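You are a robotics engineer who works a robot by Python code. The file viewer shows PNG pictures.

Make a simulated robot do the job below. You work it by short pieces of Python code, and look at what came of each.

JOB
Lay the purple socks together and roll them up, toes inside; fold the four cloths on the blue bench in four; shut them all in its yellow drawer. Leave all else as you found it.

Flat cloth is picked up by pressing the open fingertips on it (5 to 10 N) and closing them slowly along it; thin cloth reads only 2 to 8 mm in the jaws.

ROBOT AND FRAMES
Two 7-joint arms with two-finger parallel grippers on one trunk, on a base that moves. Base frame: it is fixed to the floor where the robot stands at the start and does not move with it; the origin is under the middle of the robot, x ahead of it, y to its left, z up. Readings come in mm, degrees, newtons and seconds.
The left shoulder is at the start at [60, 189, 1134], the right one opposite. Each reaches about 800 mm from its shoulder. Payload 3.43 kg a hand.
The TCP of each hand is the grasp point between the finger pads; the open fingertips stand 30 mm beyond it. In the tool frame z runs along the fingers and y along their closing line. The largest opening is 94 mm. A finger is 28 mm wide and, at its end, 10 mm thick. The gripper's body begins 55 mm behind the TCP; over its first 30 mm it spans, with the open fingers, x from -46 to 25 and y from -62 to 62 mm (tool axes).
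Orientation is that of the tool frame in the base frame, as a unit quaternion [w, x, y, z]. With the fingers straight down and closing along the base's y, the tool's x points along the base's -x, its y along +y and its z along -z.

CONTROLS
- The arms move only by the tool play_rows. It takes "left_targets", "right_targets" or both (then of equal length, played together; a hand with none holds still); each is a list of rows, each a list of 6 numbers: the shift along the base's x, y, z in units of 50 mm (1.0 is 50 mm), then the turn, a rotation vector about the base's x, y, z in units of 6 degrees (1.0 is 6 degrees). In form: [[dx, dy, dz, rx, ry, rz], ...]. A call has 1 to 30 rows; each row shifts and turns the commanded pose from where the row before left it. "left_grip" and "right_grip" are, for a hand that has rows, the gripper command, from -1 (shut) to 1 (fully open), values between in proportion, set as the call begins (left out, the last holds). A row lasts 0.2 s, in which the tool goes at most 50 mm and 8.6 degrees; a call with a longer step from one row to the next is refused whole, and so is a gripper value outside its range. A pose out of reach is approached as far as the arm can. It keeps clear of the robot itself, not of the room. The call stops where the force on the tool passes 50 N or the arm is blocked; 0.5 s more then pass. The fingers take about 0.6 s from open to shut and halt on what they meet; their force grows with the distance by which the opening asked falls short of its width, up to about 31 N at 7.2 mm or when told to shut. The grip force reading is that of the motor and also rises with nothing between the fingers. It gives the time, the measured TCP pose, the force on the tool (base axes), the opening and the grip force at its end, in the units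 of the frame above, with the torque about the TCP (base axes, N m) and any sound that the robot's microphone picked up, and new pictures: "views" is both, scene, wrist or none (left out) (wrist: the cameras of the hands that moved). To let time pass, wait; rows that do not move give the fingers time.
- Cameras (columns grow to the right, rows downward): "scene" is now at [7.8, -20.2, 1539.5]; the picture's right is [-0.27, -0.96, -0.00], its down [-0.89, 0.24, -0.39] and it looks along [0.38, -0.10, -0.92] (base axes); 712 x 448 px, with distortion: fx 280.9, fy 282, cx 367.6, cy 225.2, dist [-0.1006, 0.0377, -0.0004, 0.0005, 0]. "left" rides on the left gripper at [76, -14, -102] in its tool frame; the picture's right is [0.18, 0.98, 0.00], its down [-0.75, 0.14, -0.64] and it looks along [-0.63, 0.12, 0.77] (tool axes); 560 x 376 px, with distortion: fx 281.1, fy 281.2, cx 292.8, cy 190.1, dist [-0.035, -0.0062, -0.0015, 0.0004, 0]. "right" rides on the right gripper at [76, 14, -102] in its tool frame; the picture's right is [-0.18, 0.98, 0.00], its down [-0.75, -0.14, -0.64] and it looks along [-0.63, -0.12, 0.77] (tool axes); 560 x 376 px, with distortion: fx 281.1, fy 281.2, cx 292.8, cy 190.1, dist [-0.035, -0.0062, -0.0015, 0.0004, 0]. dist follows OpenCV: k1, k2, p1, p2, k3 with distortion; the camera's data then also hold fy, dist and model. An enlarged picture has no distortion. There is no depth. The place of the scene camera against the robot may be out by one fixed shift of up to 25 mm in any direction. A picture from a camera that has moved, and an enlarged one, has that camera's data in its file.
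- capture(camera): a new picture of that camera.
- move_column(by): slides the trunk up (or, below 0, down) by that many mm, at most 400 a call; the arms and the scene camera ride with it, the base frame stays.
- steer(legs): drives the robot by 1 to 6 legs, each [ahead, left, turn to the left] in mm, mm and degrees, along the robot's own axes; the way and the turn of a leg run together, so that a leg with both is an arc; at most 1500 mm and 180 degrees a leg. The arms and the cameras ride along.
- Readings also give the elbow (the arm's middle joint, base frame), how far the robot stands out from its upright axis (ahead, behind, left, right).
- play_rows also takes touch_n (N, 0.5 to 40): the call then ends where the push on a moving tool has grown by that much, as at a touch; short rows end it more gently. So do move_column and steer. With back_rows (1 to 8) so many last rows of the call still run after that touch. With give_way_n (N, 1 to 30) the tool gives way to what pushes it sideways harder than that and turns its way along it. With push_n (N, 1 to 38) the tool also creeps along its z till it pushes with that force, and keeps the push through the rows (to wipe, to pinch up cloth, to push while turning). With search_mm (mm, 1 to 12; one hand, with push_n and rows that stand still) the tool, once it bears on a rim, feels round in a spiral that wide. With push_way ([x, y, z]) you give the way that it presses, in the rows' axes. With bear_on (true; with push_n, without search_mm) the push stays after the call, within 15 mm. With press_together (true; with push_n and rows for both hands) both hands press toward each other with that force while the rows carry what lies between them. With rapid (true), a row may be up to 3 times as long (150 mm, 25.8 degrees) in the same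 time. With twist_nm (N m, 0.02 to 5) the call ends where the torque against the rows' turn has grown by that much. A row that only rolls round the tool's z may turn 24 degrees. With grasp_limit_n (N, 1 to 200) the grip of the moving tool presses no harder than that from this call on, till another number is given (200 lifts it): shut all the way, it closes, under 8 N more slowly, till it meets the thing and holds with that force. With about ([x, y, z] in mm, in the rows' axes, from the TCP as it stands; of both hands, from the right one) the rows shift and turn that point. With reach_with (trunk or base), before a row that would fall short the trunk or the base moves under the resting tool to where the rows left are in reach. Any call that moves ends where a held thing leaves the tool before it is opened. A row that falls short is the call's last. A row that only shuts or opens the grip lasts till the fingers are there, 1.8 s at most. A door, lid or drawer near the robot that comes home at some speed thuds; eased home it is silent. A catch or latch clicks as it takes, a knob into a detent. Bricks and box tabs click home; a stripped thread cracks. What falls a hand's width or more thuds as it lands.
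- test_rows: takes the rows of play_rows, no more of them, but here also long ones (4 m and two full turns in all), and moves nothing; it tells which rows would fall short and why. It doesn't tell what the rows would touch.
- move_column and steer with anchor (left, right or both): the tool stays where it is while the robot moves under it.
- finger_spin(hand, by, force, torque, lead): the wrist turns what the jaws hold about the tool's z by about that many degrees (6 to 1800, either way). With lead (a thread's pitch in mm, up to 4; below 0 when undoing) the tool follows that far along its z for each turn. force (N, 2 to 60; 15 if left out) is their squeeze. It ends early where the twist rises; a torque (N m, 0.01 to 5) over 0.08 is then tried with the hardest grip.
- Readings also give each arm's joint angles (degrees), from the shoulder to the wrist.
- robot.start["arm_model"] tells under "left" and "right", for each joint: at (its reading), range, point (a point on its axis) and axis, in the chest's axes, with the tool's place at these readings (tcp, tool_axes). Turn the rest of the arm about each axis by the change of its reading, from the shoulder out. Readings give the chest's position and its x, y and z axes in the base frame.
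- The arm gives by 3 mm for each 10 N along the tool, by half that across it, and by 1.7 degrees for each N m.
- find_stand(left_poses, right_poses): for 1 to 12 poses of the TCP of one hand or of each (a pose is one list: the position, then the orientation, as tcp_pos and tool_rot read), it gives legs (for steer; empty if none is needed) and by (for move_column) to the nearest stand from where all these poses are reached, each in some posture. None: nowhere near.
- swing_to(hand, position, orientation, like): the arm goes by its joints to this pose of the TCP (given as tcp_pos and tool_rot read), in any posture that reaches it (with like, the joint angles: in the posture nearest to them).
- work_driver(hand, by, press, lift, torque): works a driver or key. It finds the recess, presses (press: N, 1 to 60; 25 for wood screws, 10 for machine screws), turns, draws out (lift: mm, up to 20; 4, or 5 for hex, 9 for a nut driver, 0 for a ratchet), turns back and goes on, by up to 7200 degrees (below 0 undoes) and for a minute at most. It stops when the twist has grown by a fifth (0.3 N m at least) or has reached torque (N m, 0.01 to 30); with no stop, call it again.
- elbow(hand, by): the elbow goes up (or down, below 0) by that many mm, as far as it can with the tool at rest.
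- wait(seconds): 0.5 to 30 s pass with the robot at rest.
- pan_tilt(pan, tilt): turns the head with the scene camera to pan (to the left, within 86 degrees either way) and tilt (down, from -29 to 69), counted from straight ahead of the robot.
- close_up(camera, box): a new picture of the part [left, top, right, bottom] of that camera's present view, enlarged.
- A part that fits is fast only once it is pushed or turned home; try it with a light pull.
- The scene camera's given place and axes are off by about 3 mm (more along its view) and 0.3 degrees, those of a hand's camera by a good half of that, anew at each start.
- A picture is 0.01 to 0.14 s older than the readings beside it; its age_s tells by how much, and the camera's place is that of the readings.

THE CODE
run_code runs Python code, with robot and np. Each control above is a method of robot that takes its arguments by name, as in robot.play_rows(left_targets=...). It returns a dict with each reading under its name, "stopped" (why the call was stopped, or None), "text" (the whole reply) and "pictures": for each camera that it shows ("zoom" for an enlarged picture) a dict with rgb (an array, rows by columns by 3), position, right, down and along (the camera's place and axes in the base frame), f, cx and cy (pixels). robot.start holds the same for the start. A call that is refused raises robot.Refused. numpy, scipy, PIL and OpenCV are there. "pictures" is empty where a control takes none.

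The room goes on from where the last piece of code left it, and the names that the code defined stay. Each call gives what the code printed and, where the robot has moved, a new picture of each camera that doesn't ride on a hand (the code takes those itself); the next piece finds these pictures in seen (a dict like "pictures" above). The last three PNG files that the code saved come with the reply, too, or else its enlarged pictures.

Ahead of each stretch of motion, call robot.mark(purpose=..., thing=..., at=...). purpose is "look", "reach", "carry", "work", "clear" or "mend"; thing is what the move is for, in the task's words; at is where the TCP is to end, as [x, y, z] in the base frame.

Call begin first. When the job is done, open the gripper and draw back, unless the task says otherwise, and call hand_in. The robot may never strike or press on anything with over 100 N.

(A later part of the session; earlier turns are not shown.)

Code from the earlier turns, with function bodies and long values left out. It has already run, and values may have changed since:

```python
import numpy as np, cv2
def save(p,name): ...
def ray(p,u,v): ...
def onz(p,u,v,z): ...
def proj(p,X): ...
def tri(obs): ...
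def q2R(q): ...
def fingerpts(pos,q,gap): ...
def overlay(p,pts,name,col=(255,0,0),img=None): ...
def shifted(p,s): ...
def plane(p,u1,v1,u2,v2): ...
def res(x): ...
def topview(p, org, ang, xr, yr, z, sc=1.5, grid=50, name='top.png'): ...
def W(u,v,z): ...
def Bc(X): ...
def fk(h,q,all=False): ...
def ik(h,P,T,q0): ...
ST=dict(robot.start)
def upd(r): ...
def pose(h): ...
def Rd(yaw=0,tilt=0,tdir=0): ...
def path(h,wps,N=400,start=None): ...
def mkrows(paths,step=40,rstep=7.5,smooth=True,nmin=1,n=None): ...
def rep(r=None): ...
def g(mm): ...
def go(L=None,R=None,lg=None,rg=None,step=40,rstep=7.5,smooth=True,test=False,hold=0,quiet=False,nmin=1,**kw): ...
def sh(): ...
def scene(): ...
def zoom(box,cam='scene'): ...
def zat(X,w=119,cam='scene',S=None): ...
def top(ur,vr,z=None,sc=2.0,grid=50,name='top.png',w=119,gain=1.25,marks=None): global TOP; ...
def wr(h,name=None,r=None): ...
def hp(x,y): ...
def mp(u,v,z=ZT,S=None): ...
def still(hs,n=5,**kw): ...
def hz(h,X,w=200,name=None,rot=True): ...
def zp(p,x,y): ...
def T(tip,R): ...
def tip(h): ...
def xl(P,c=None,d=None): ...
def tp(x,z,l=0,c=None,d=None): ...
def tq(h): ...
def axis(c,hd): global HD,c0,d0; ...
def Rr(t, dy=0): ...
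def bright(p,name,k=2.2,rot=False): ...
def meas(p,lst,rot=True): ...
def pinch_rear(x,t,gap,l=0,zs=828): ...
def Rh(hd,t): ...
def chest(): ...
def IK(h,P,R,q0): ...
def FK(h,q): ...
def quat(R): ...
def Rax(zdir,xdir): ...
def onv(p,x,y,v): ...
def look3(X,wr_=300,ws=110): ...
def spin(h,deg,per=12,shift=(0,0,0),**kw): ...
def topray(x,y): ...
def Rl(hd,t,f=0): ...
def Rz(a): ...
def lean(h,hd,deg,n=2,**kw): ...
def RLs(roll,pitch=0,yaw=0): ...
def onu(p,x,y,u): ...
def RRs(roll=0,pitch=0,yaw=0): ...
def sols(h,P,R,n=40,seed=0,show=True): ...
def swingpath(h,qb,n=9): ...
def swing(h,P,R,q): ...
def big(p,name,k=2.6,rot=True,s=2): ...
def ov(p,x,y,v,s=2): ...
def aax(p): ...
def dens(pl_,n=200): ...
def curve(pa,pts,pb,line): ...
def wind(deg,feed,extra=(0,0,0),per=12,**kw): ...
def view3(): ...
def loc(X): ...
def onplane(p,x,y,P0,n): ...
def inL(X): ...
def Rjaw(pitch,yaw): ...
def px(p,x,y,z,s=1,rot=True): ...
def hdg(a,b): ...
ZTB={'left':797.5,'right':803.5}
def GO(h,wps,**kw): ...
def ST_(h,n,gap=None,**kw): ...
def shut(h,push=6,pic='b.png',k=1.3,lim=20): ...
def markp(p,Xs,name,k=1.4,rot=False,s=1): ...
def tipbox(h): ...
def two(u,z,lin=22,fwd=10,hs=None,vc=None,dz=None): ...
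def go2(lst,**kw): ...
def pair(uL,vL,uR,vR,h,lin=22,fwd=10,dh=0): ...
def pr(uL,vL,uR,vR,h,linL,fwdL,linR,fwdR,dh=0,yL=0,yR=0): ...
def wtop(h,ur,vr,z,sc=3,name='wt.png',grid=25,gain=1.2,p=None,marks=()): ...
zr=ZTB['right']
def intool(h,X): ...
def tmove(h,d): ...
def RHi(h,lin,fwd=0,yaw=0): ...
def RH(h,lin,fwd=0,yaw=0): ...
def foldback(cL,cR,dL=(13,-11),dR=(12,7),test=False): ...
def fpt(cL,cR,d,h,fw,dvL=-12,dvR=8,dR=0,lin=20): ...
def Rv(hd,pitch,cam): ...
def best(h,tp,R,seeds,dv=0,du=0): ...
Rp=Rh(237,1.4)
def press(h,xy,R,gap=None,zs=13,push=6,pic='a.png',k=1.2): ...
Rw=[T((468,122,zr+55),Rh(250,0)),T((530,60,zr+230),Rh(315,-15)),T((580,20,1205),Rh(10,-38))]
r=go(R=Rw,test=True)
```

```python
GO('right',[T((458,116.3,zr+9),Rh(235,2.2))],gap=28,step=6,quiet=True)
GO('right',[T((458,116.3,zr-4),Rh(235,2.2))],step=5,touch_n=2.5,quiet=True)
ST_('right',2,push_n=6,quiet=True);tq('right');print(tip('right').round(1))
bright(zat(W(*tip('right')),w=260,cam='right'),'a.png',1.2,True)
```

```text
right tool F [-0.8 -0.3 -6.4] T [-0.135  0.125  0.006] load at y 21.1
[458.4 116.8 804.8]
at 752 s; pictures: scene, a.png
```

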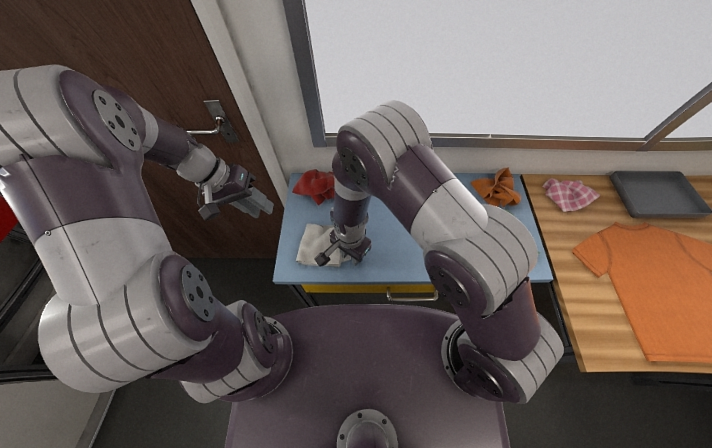

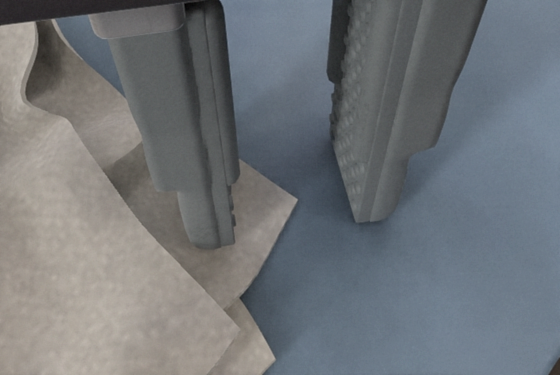

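```python
lean('right',280,2.2,push_n=6);tq('right');ST_('right',2,push_n=7,quiet=True);tq('right');print(tip('right').round(1),Bc(pose('right')[1].as_matrix()[:,2]).round(3))
bright(zat(W(*tip('right')),w=160,cam='right'),'a.png',1.2,True)
```

```text
right tool F [ 0.9  0.5 -6. ] T [ 0.161 -0.024  0.022] load at y -27.0
right tool F [ 1.6  1.1 -8. ] T [ 0.192 -0.051  0.03 ] load at y -23.9
[458.9 116.9 804.7] [ 0.022  0.066 -0.998]
at 753 s; pictures: scene, a.png
```

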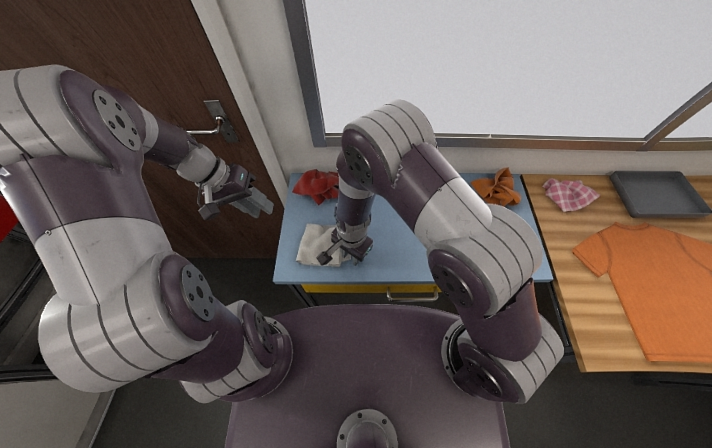

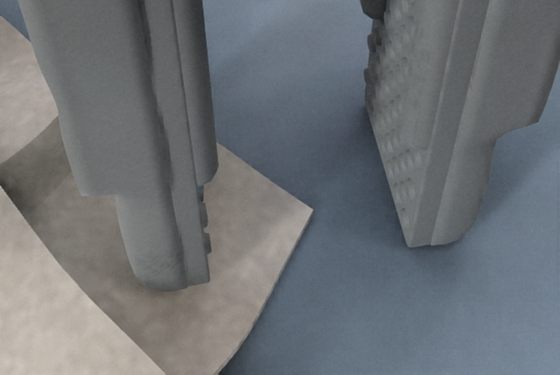

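```python
lean('right',55,0.6,n=1,push_n=7);tq('right')
shut('right',push=7,k=1.2)
```

```text
right tool F [ 0.8  1.3 -7.6] T [ 0.107 -0.084  0.008] load at y -14.0
gap 1.9 19.1
right tool F [ 0.2  0.3 -7.8] T [-0.013 -0.033 -0.002] load at y 1.7
at 756 s; pictures: scene, b.png
```

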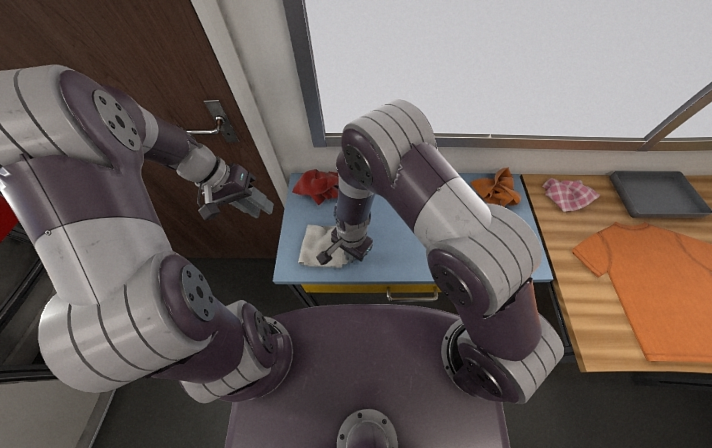

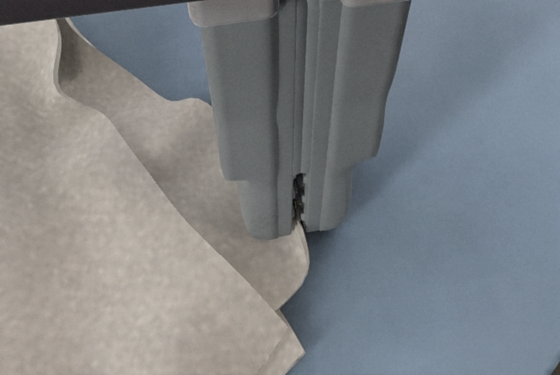

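```python
Rw=[T((464,114,zr+55),Rh(250,0)),T((530,60,zr+230),Rh(315,-15)),T((580,20,1205),Rh(10,-38))]
r=go(R=Rw,test=True)
if 'every row' in r['text']:
    robot.mark(purpose="mend",thing="white cloth (hang it from its corner)",at=Rw[-1][0].tolist())
    go(R=Rw,step=35,hold=3)
    pa=zat(W(575,20,1010),w=240);big(pa,'a.png',1.25,False,2);pb=wr('right');pl=wr('left')
```

```text
19 every row is in reach
left: uvz [ 499.4  323.6 1005.2] z[ 0.01 -0.42 -0.91] y[ 0.    0.91 -0.42] F [-0.  -0.2 -0.5] gap 30.6 gf 0.0 q [25, 5, 42, 94, 28, 54, -45]
right: uvz [ 561.2   16.2 1226.4] z[ 0.62  0.1  -0.78] y[-0.77 -0.13 -0.62] F [-0.3  1.  -1.4] gap 1.9 gf 19.0 q [-24, -3, -1, 116, -17, 31, -64]
t 760.9 stopped None
["right joints allow a turn about the tool's z of: [230.0, -100.0]"]
at 764 s; pictures: scene, a.png, right.png, left.png
```

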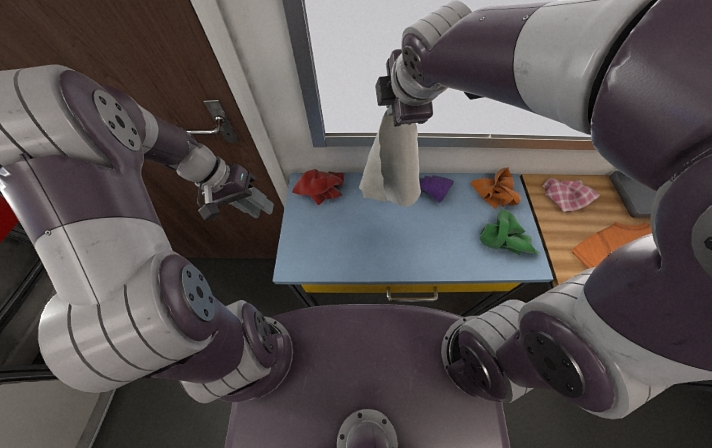

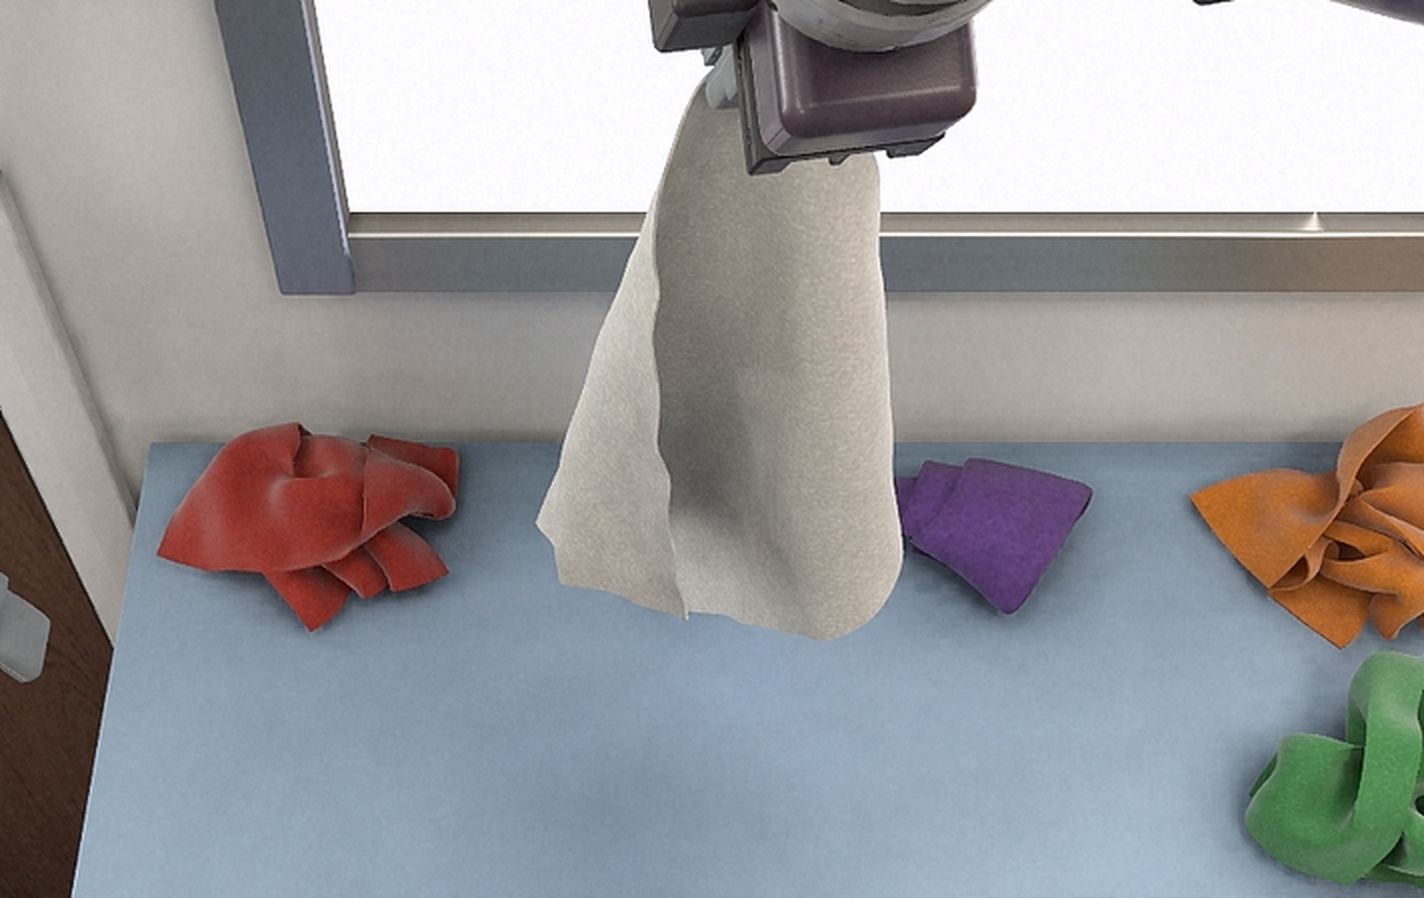

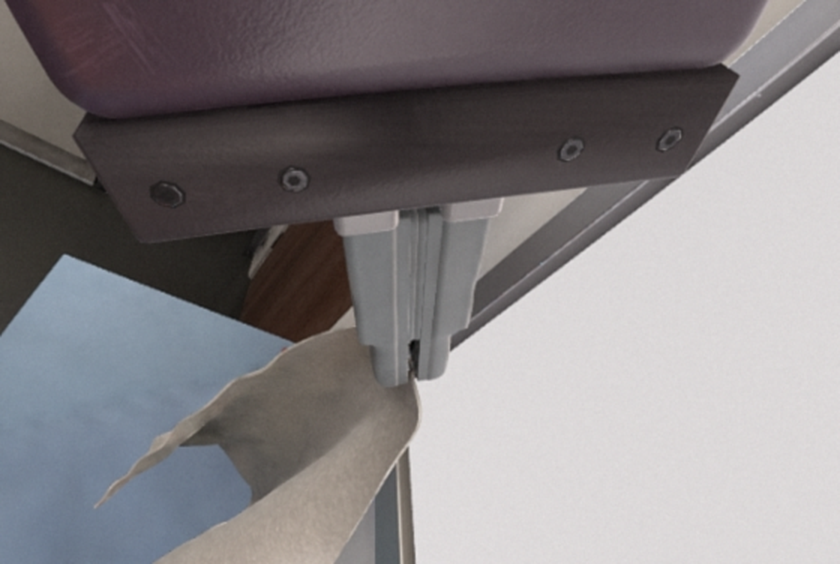

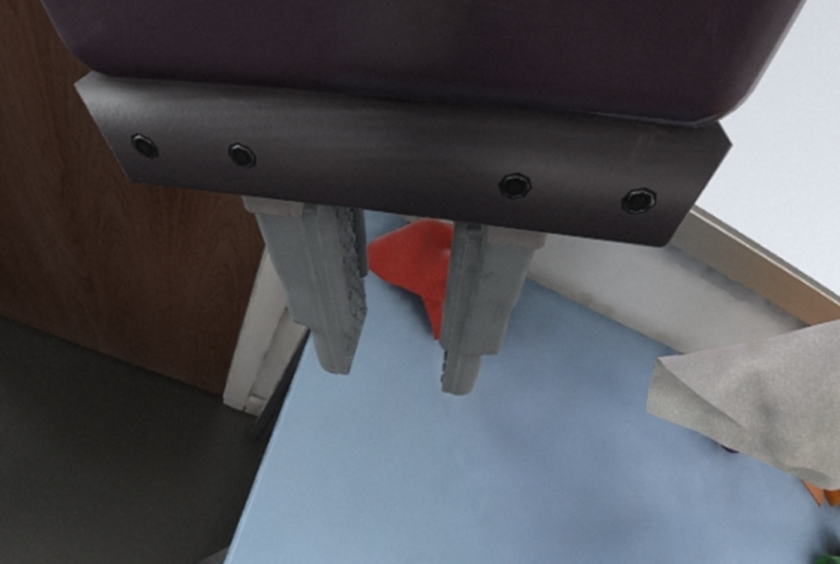

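```python
pa=zat(W(550,35,970),w=100);big(pa,'a.png',1.25,False,2)
pb=zat(W(540,35,970),w=200,cam='right');big(pb,'b.png',1.25,True,2)
pl=zat(W(550,35,960),w=200,cam='left');big(pl,'c.png',1.25,True,2)
```

```text
at 770 s; pictures: a.png, b.png, c.png
```

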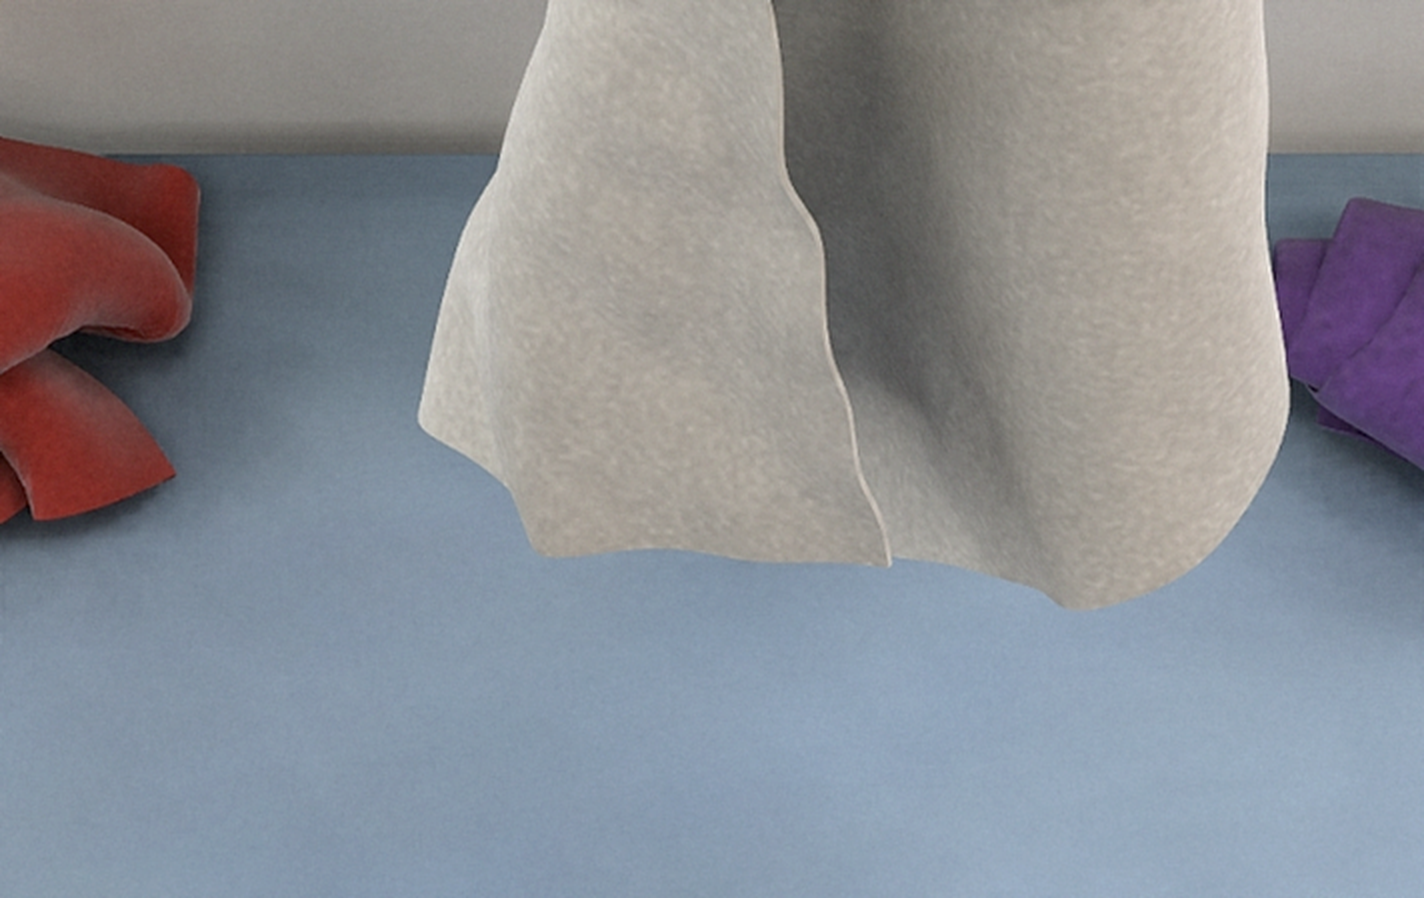

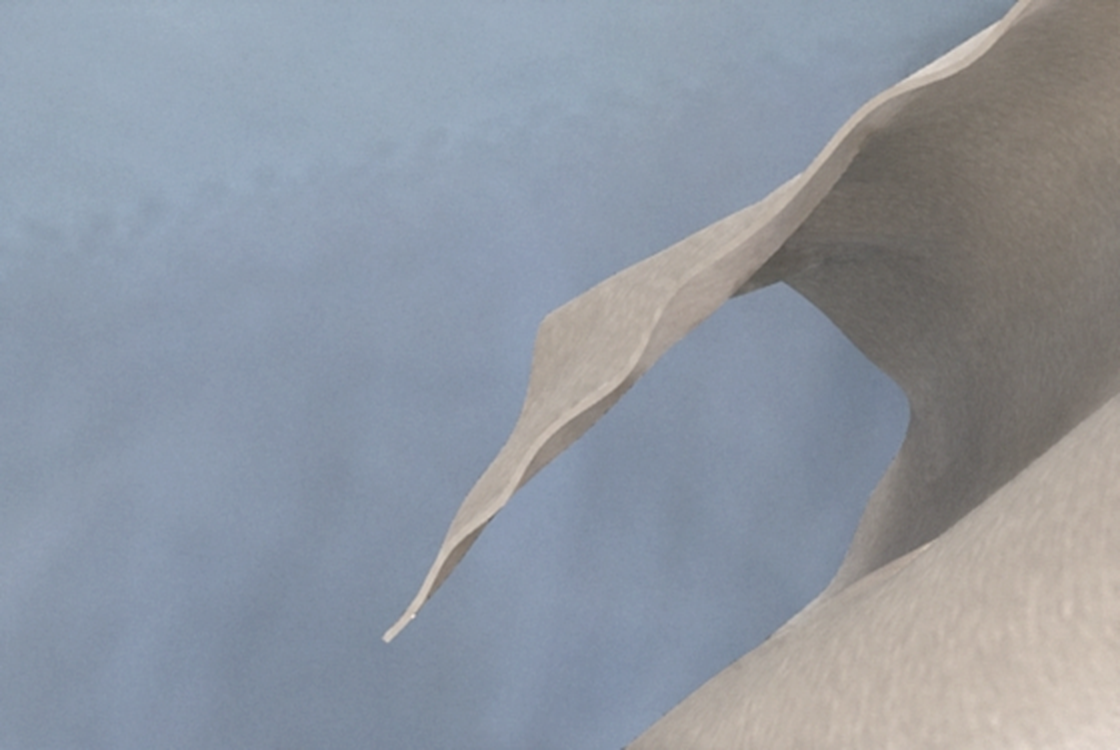

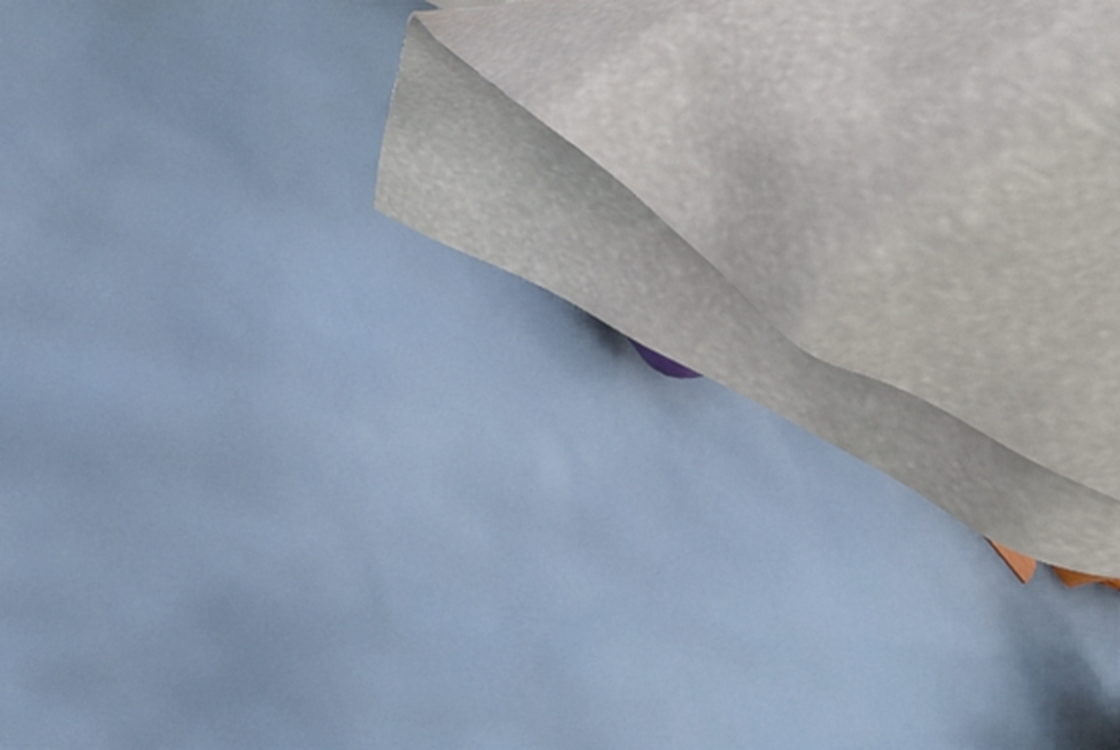

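```python
def tr2(a,b,pa_=None,pb_=None):
    pa_=pa_ or pa;pb_=pb_ or pb
    X,e=tri([(pa_,a[0]/2,a[1]/2),(pb_,*zp(pb_,b[0]/2,b[1]/2))]);return Bc(X).round(1),e
print(tr2((889,566),(386,640)),tr2((540,555),(543,318)),tr2((660,548),(520,425)),tip('right'))
for nm,Rq in dict(a=Rd(10,30,10),b=Rd(-10,30,20),c=Rd(-20,30,10),d=Rd(-20,25,340)).items():
    print(nm,best('right',(570,20,1205),Rq,[ST['right_joint angles']]))
for hd in (300,320,340): print(hd,best('left',(540,50,965),RLs(180,5,hd-270),[[6,21,63,91,-76,-85,2]]))
```

```text
(array([531.9,   4.4, 961.8]), [0.4, 0.4]) (array([536.7,  63.7, 956.6]), [1.9, 1.9]) (array([539.9,  43.4, 955.2]), [1.0, 1.0]) [ 579.66782765   19.25290989 1202.9565671 ]
a [([-23, 1, -3, 110, -9, 43, 18], 11, 0.0)]
b [([-19, 0, -3, 110, 1, 42, 28], 12, 0.0)]
c [([-23, 0, -3, 110, -9, 44, 48], 11, 0.0)]
d [([-29, 11, -12, 108, -22, 55, 58], 0, 17.4)]
300 [([-2, 21, 68, 93, -58, -87, -4], 27, 0.0)]
320 [([-19, 18, 73, 100, -21, -97, -8], 17, 0.0)]
340 [([-43, 19, 74, 98, 24, -98, 0], 16, 0.0)]
at 770 s; pictures: none, as the robot has not moved
```

```python
Rw=[T((570,22,1195),Rd(35,30,15)),T((555,25,1185),Rd(-30,26,25))]
r=go(R=Rw,test=True)
if 'every row' in r['text']:
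    robot.mark(purpose="mend",thing="white cloth (turn its free corner to the other hand)",at=Rw[-1][0].tolist())
    go(R=Rw,hold=4)
    pa=zat(W(550,35,980),w=160);big(pa,'a.png',1.25,False,2);pb=wr('right');pl=wr('left')
```

```text
18 every row is in reach
left: uvz [ 499.5  323.7 1005.1] z[ 0.01 -0.42 -0.91] y[ 0.    0.91 -0.42] F [-0.3 -0.2 -0.2] gap 30.6 gf 0.1 q [25, 5, 42, 94, 28, 54, -45]
right: uvz [ 543.4   19.8 1212. ] z[ 0.4   0.19 -0.9 ] y[0.42 0.84 0.36] F [-0.   0.4 -0.6] gap 1.9 gf 19.1 q [-20, 0, 0, 111, 4, 44, 47]
t 775.3 stopped None
["right joints allow a turn about the tool's z of: [120.0, -220.0]"]
at 778 s; pictures: scene, a.png, right.png, left.png
```

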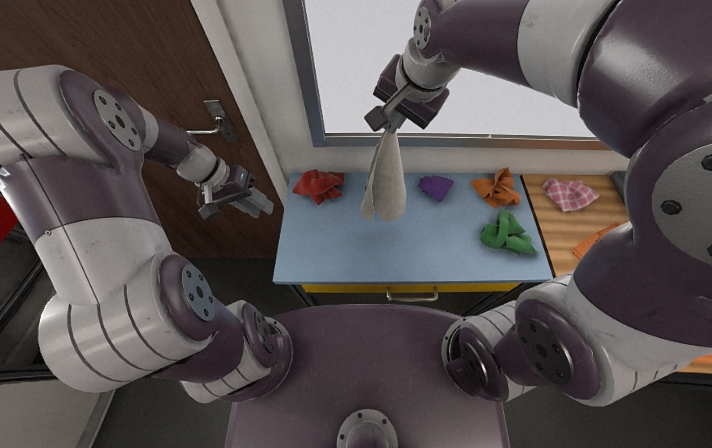

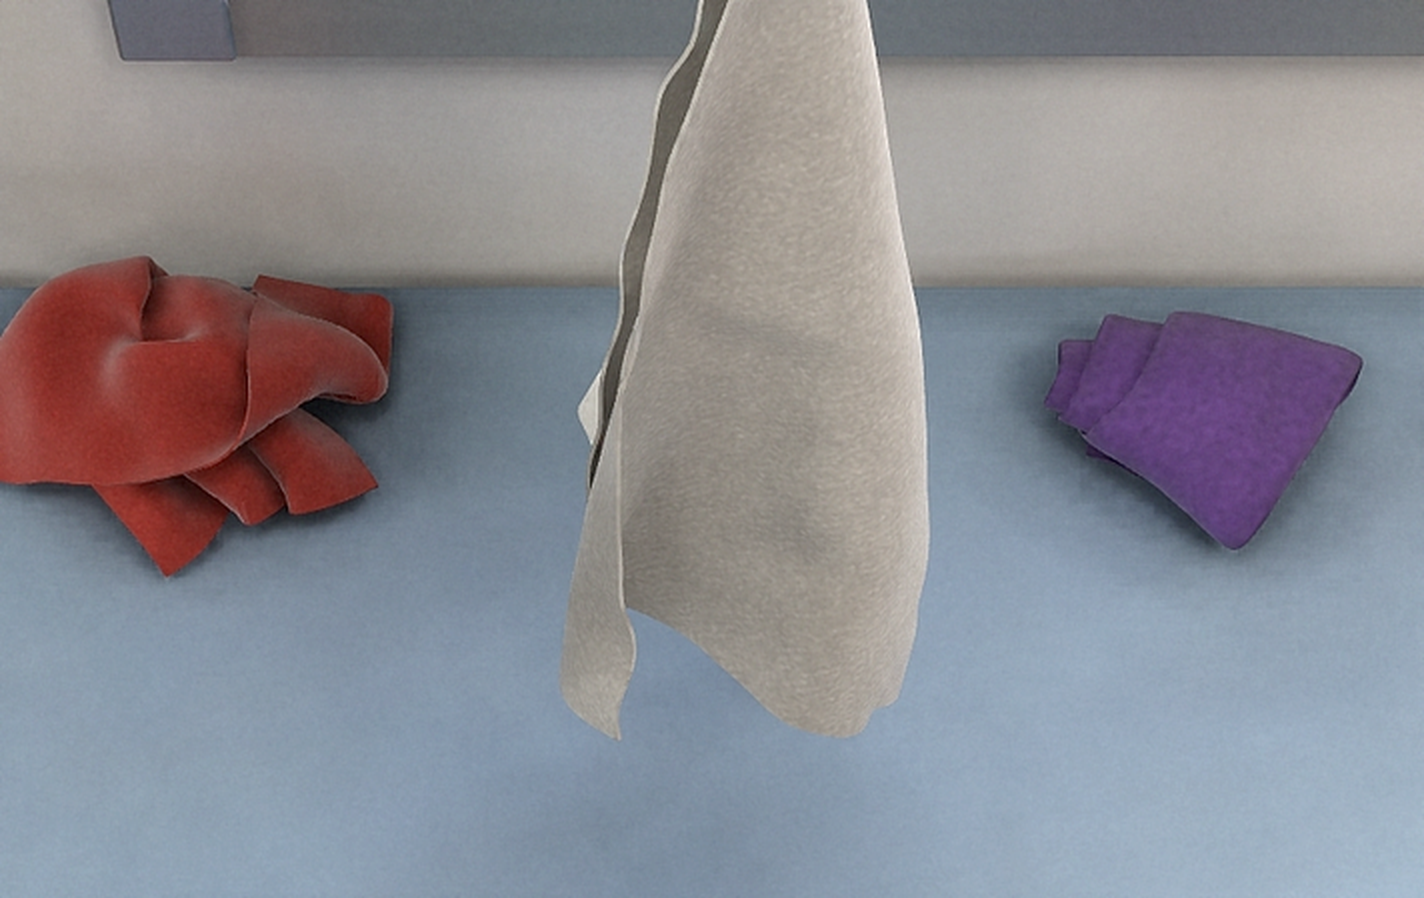

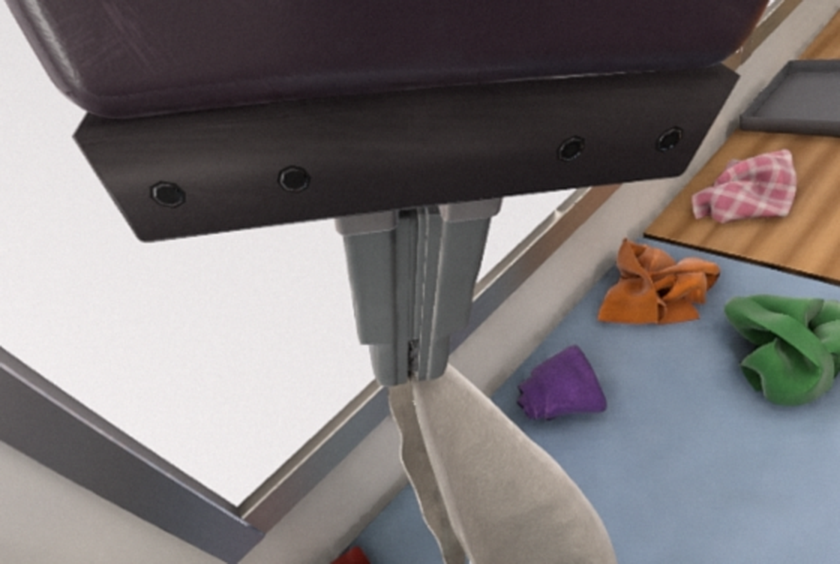

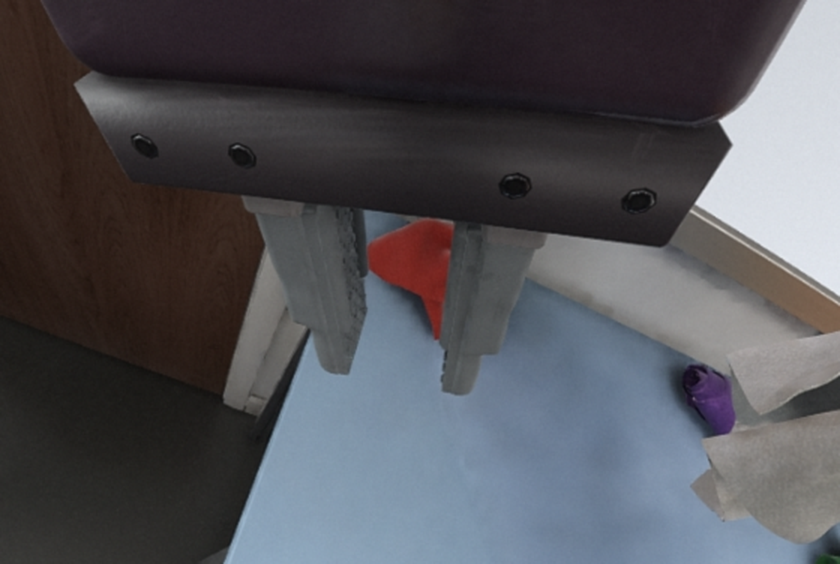

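```python
pl=zat(W(510,45,950),w=200,cam='left');pa=zat(W(520,40,950),w=90);big(pa,'a.png',1.25,False,2);big(pl,'c.png',1.25,True,2);print(robot.capture(camera='left')['t'])
```

```text
Traceback (most recent call last):
  File "code283", line 1, in <module>
    pl=zat(W(510,45,950),w=200,cam='left');pa=zat(W(520,40,950),w=90);big(pa,'a.png',1.25,False,2);big(pl,'c.png',1.25,True,2);print(robot.capture(camera='left')['t'])
                                                                                                                                     ~~~~~~~~~~~~~~~~~~~~~~~~~~~~^^^^^
KeyError: 't'
at 782 s; pictures: a.png, c.png
```

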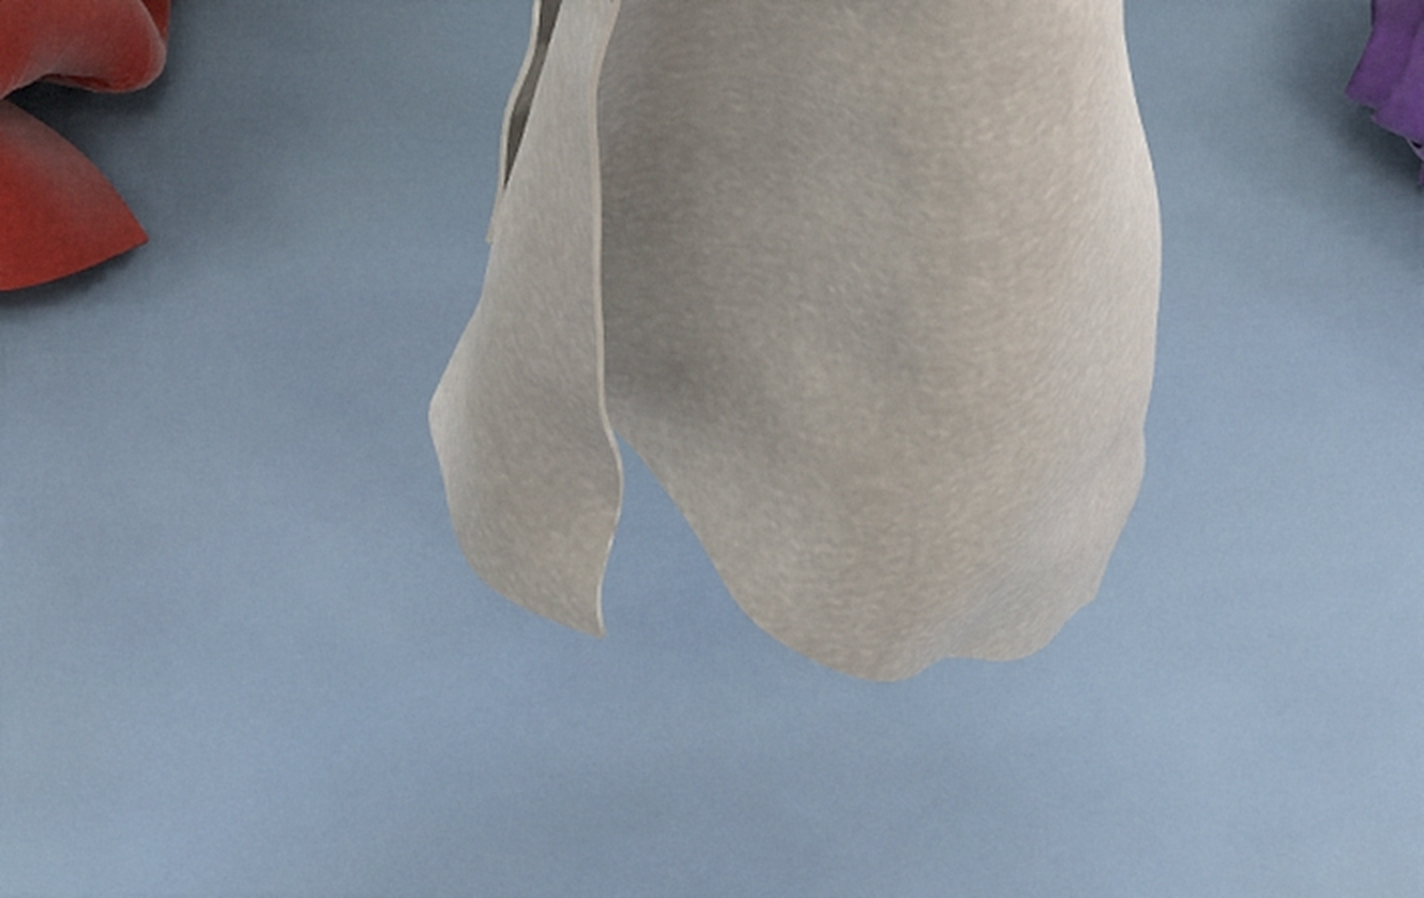

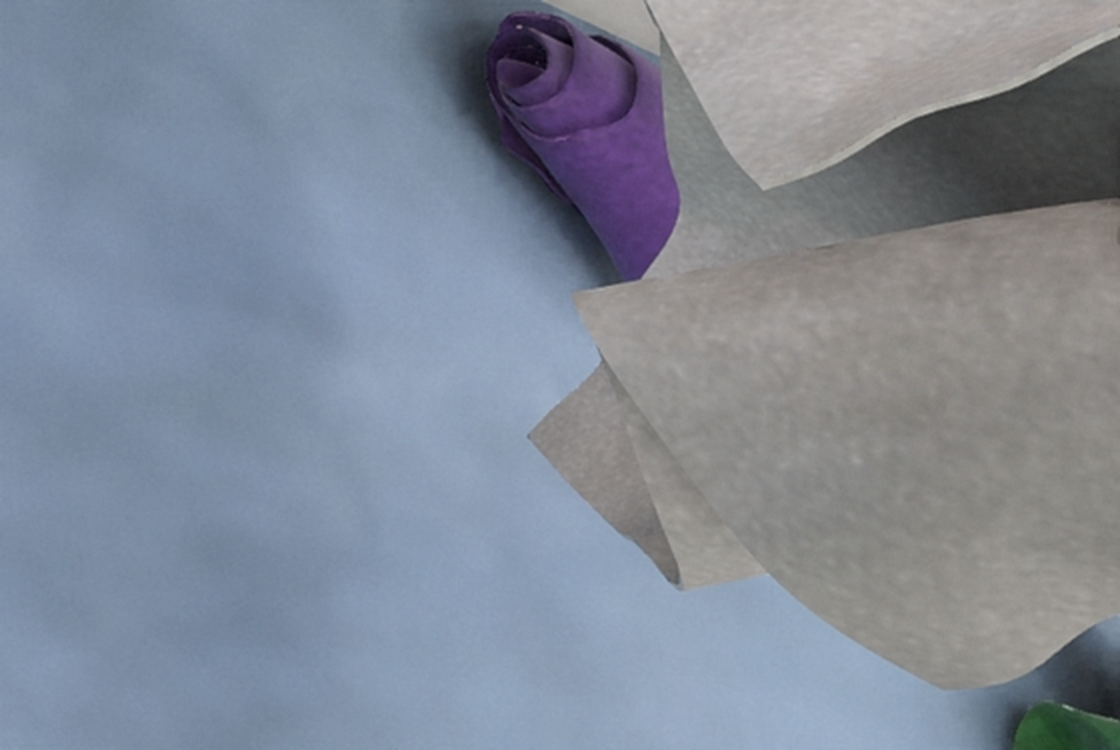

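```python
print('near',tr2((604,636),(945,689),pa,pl),'far',tr2((489,241),(764,190),pa,pl),'lobe',tr2((429,412),(573,294),pa,pl),tip('right'))
for X_,e in curve(pa,[(x/2,y/2) for x,y in [(540,612),(480,577),(450,510)]],pl,[zp(pl,x/2,y/2) for x,y in [(945,689),(850,640),(765,570),(680,460),(610,365),(573,294)]]): print('bottom',Bc(X_).round(1),e)
for hd in (320,335,350): print(hd,best('left',(515,50,952),RLs(180,5,hd-270),[[-20,18,73,100,-21,-97,-8]]))
```

```text
near (array([484.2,  57.7, 956.2]), [1.4, 1.4]) far (array([552.6,  75.6, 965.8]), [3.0, 3.0]) lobe (array([539.5,  85.3, 934.9]), [1.7, 1.7]) [ 555.39467323   25.42718447 1185.09144435]
bottom [483.9  67.4 960.8] [0.0, 0.0]
bottom [498.4  76.7 947.5] [0.0, 0.0]
bottom [513.6  81.5 942.9] [0.0, 0.0]
320 [([-21, 20, 77, 100, -19, -102, -9], 13, 0.0)]
335 [([-43, 20, 78, 98, 18, -103, 0], 12, 0.0)]
350 [([-59, 22, 76, 92, 49, -96, 2], 19, 0.0)]
at 782 s; pictures: none, as the robot has not moved
```

```python
Rw=[T((550,20,1187),Rd(-105,26,35))]
r=go(R=Rw,test=True)
if 'every row' in r['text']:
    go(R=Rw,hold=4,rstep=6)
    pa=zat(W(560,60,970),w=130);big(pa,'a.png',1.25,False,2);pl=zat(W(555,70,950),w=240,cam='left');big(pl,'c.png',1.25,True,2);pb=wr('right')
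```

```text
11 every row is in reach
left: uvz [ 499.5  323.7 1005.1] z[ 0.01 -0.42 -0.91] y[ 0.    0.91 -0.42] F [-0.2 -0.2 -0.6] gap 30.6 gf 0.0 q [25, 5, 42, 94, 28, 54, -45]
right: uvz [ 539.2   12.2 1214.2] z[ 0.36  0.25 -0.9 ] y[ 0.91 -0.3   0.28] F [-0.2  0.7 -0.5] gap 1.9 gf 18.7 q [-16, -1, 0, 110, 11, 47, 115]
t 785.2 stopped None
["right joints allow a turn about the tool's z of: [50.0, -280.0]"]
at 788 s; pictures: scene, a.png, c.png, right.png
```

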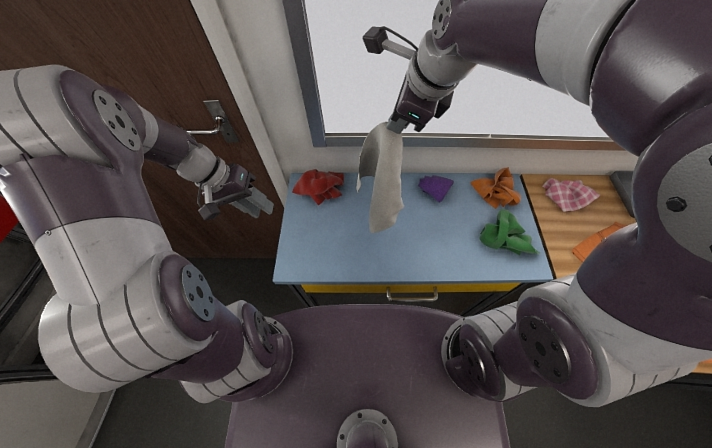

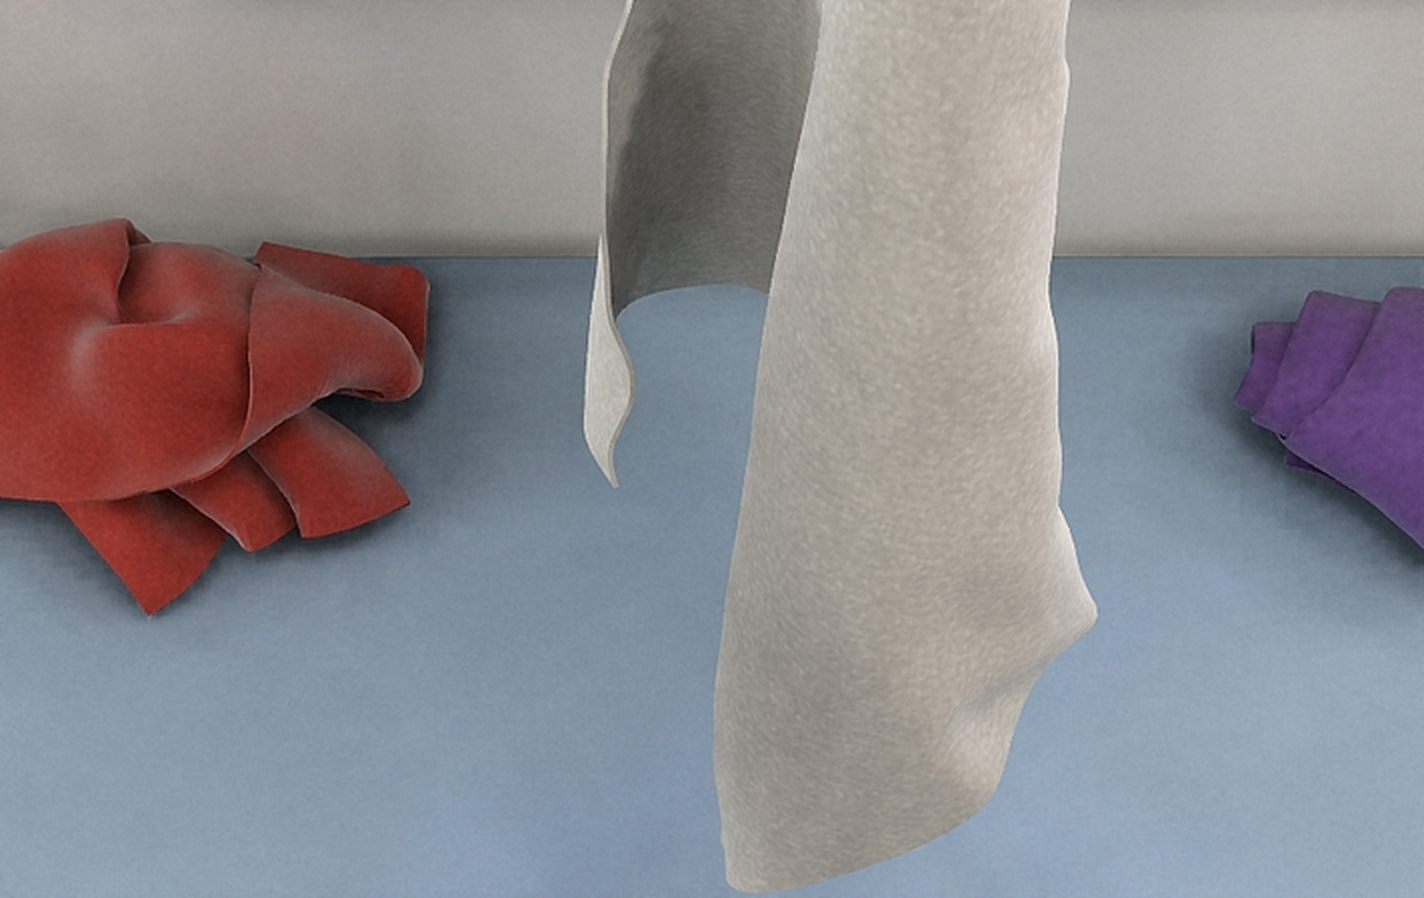

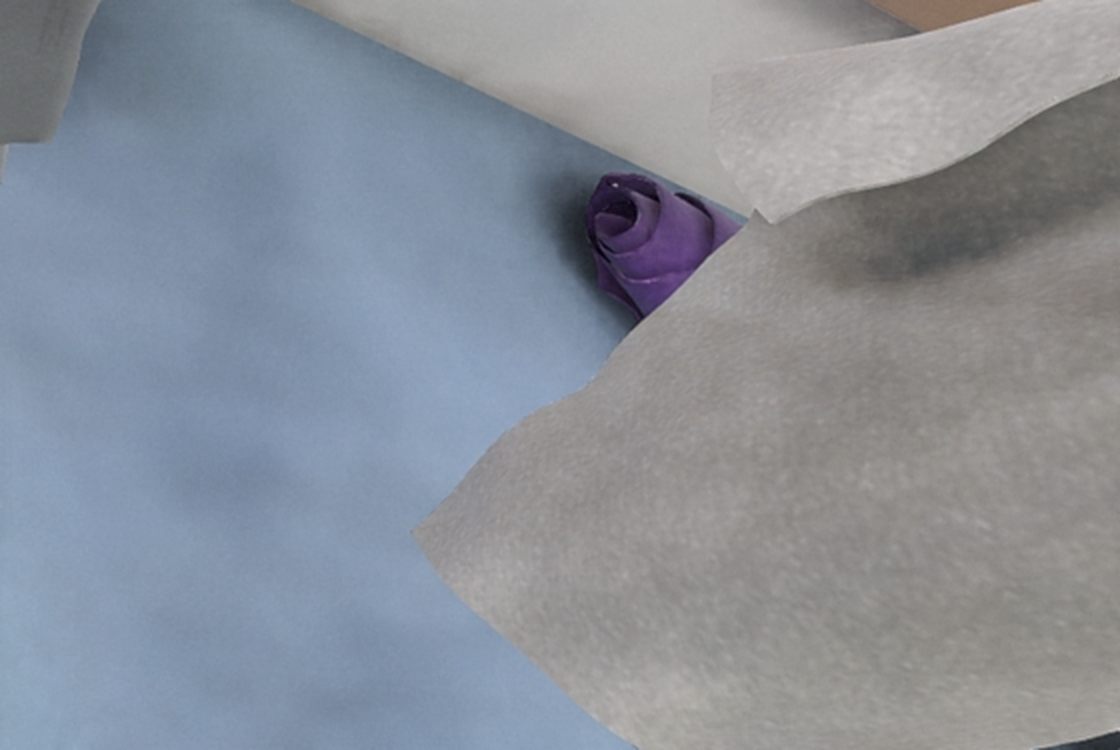

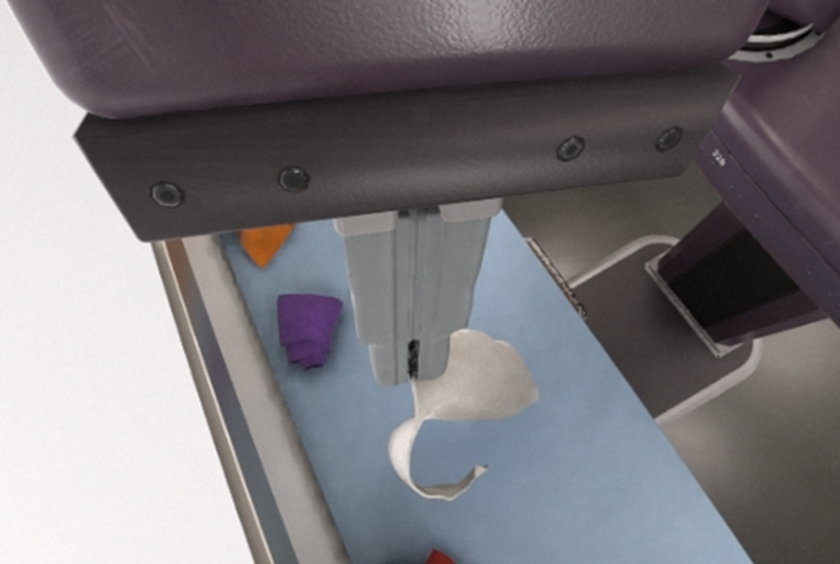

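```python
Xc,e=tr2((615,487),(772,222),pa,pl);print(Xc,e)
for X_,e in curve(pa,[(x/2,y/2) for x,y in [(600,460),(585,425),(590,340),(620,312)]],pl,[zp(pl,x/2,y/2) for x,y in [(772,222),(740,185),(715,140),(711,75)]]): print('bottom',Bc(X_).round(1),e)
for hd in (330,345):
    Rq=RLs(180,5,hd-270);dz=Bc(Rq.as_matrix()[:,2]);pre=Xc-dz*65+[0,0,4]
    print(hd,best('left',Xc+dz*18,Rq,[[-20,18,73,100,-21,-97,-8]]))
    for q in sols('left',*T(pre,Rq),n=20): swingpath('left',q,7)
```

```text
[566.1  83.9 964.6] [9.6, 9.6]
bottom [567.5  86.7 967.6] [6.3, 6.3]
bottom [569.7  89.4 971.1] [2.1, 2.1]
bottom [595.1  88.4 967. ] [0.0, 0.0]
bottom [605.2  81.5 964.9] [0.0, 0.0]
330 [([-19, 20, 71, 96, -11, -95, -6], 19, 0.0)]
   [-13, 6, 88, 103, -18, -103, -9] margin 7.0
[ 499.  325. 1006.] [ 0.01 -0.42 -0.91] cam [ 422.  368. 1098.] elb [ 318.  327. 1379.] wr [ 497.  411. 1192.]
[515. 341. 941.] [ 0.12 -0.13 -0.98] cam [ 428.  357. 1032.] elb [ 334.  315. 1359.] wr [ 491.  368. 1142.]
[539. 340. 904.] [ 0.33  0.07 -0.94] cam [434. 345. 977.] elb [ 347.  299. 1339.] wr [ 472.  327. 1098.]
[561. 311. 893.] [ 0.58  0.1  -0.81] cam [442. 323. 935.] elb [ 355.  281. 1317.] wr [ 442.  291. 1059.]
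[566. 255. 903.] [ 0.8  -0.03 -0.6 ] cam [443. 287. 907.] elb [ 358.  262. 1295.] wr [ 403.  262. 1026.]
[541. 186. 930.] [ 0.9  -0.27 -0.34] cam [430. 239. 895.] elb [ 356.  243. 1273.] wr [ 356.  242. 1000.]
[484. 131. 973.] [ 0.87 -0.5  -0.04] cam [396. 189. 901.] elb [ 348.  224. 1251.] wr [306. 233. 982.]
345 [([-35, 21, 72, 94, 20, -95, -2], 19, 0.0)]
   [-46, 14, 82, 103, 32, -104, 5] margin 11.0
[ 499.  325. 1006.] [ 0.01 -0.42 -0.91] cam [ 422.  368. 1098.] elb [ 318.  327. 1379.] wr [ 497.  411. 1192.]
[531. 298. 942.] [ 0.14 -0.2  -0.97] cam [ 441.  314. 1030.] elb [ 342.  301. 1358.] wr [ 502.  338. 1140.]
[551. 269. 900.] [ 0.33 -0.   -0.94] cam [446. 266. 972.] elb [ 358.  267. 1336.] wr [ 483.  269. 1094.]
[560. 236. 885.] [ 0.56  0.12 -0.82] cam [440. 226. 926.] elb [ 364.  228. 1313.] wr [ 445.  213. 1053.]
[553. 197. 895.] [ 0.78  0.11 -0.61] cam [426. 194. 898.] elb [ 357.  189. 1290.] wr [ 393.  174. 1020.]
[527. 152. 925.] [ 0.94 -0.02 -0.33] cam [406. 166. 888.] elb [ 340.  153. 1266.] wr [334. 157. 993.]
[474. 108. 971.] [ 0.97 -0.26 -0.02] cam [376. 141. 897.] elb [ 313.  123. 1243.] wr [276. 161. 975.]
at 788 s; pictures: none, as the robot has not moved
```

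```python
Xc=np.array([566,90,962.]);Rq=RLs(180,5,62);dz=Bc(Rq.as_matrix()[:,2]);pre=Xc-dz*60+[0,0,4]
robot.mark(purpose="mend",thing="white cloth (second corner)",at=T(pre,Rq)[0].tolist())
swing('left',*T(pre,Rq),[-16,9,85,103,-13,-103,-8])
pl=zat(W(*Xc),w=220,cam='left');pa=zat(W(*Xc),w=100);big(pa,'a.png',1.25,False,2);big(pl,'c.png',1.3,True,2)
```

```text
Traceback (most recent call last):
  File "code287", line 3, in <module>
    swing('left',*T(pre,Rq),[-16,9,85,103,-13,-103,-8])
    ~~~~~^^^^^^^^^^^^^^^^^^^^^^^^^^^^^^^^^^^^^^^^^^^^^^
  File "code161", line 20, in swing
    r=upd(robot.swing_to(hand=h,position=list(map(float,P)),orientation=list(map(float,quat(R))),like=list(map(float,q))));rep(r);return r
          ~~~~~~~~~~~~~~^^^^^^^^^^^^^^^^^^^^^^^^^^^^^^^^^^^^^^^^^^^^^^^^^^^^^^^^^^^^^^^^^^^^^^^^^^^^^^^^^^^^^^^^^^^^^^^^^
Refused: it found no way there; nothing moved
at 789 s; pictures: scene
```

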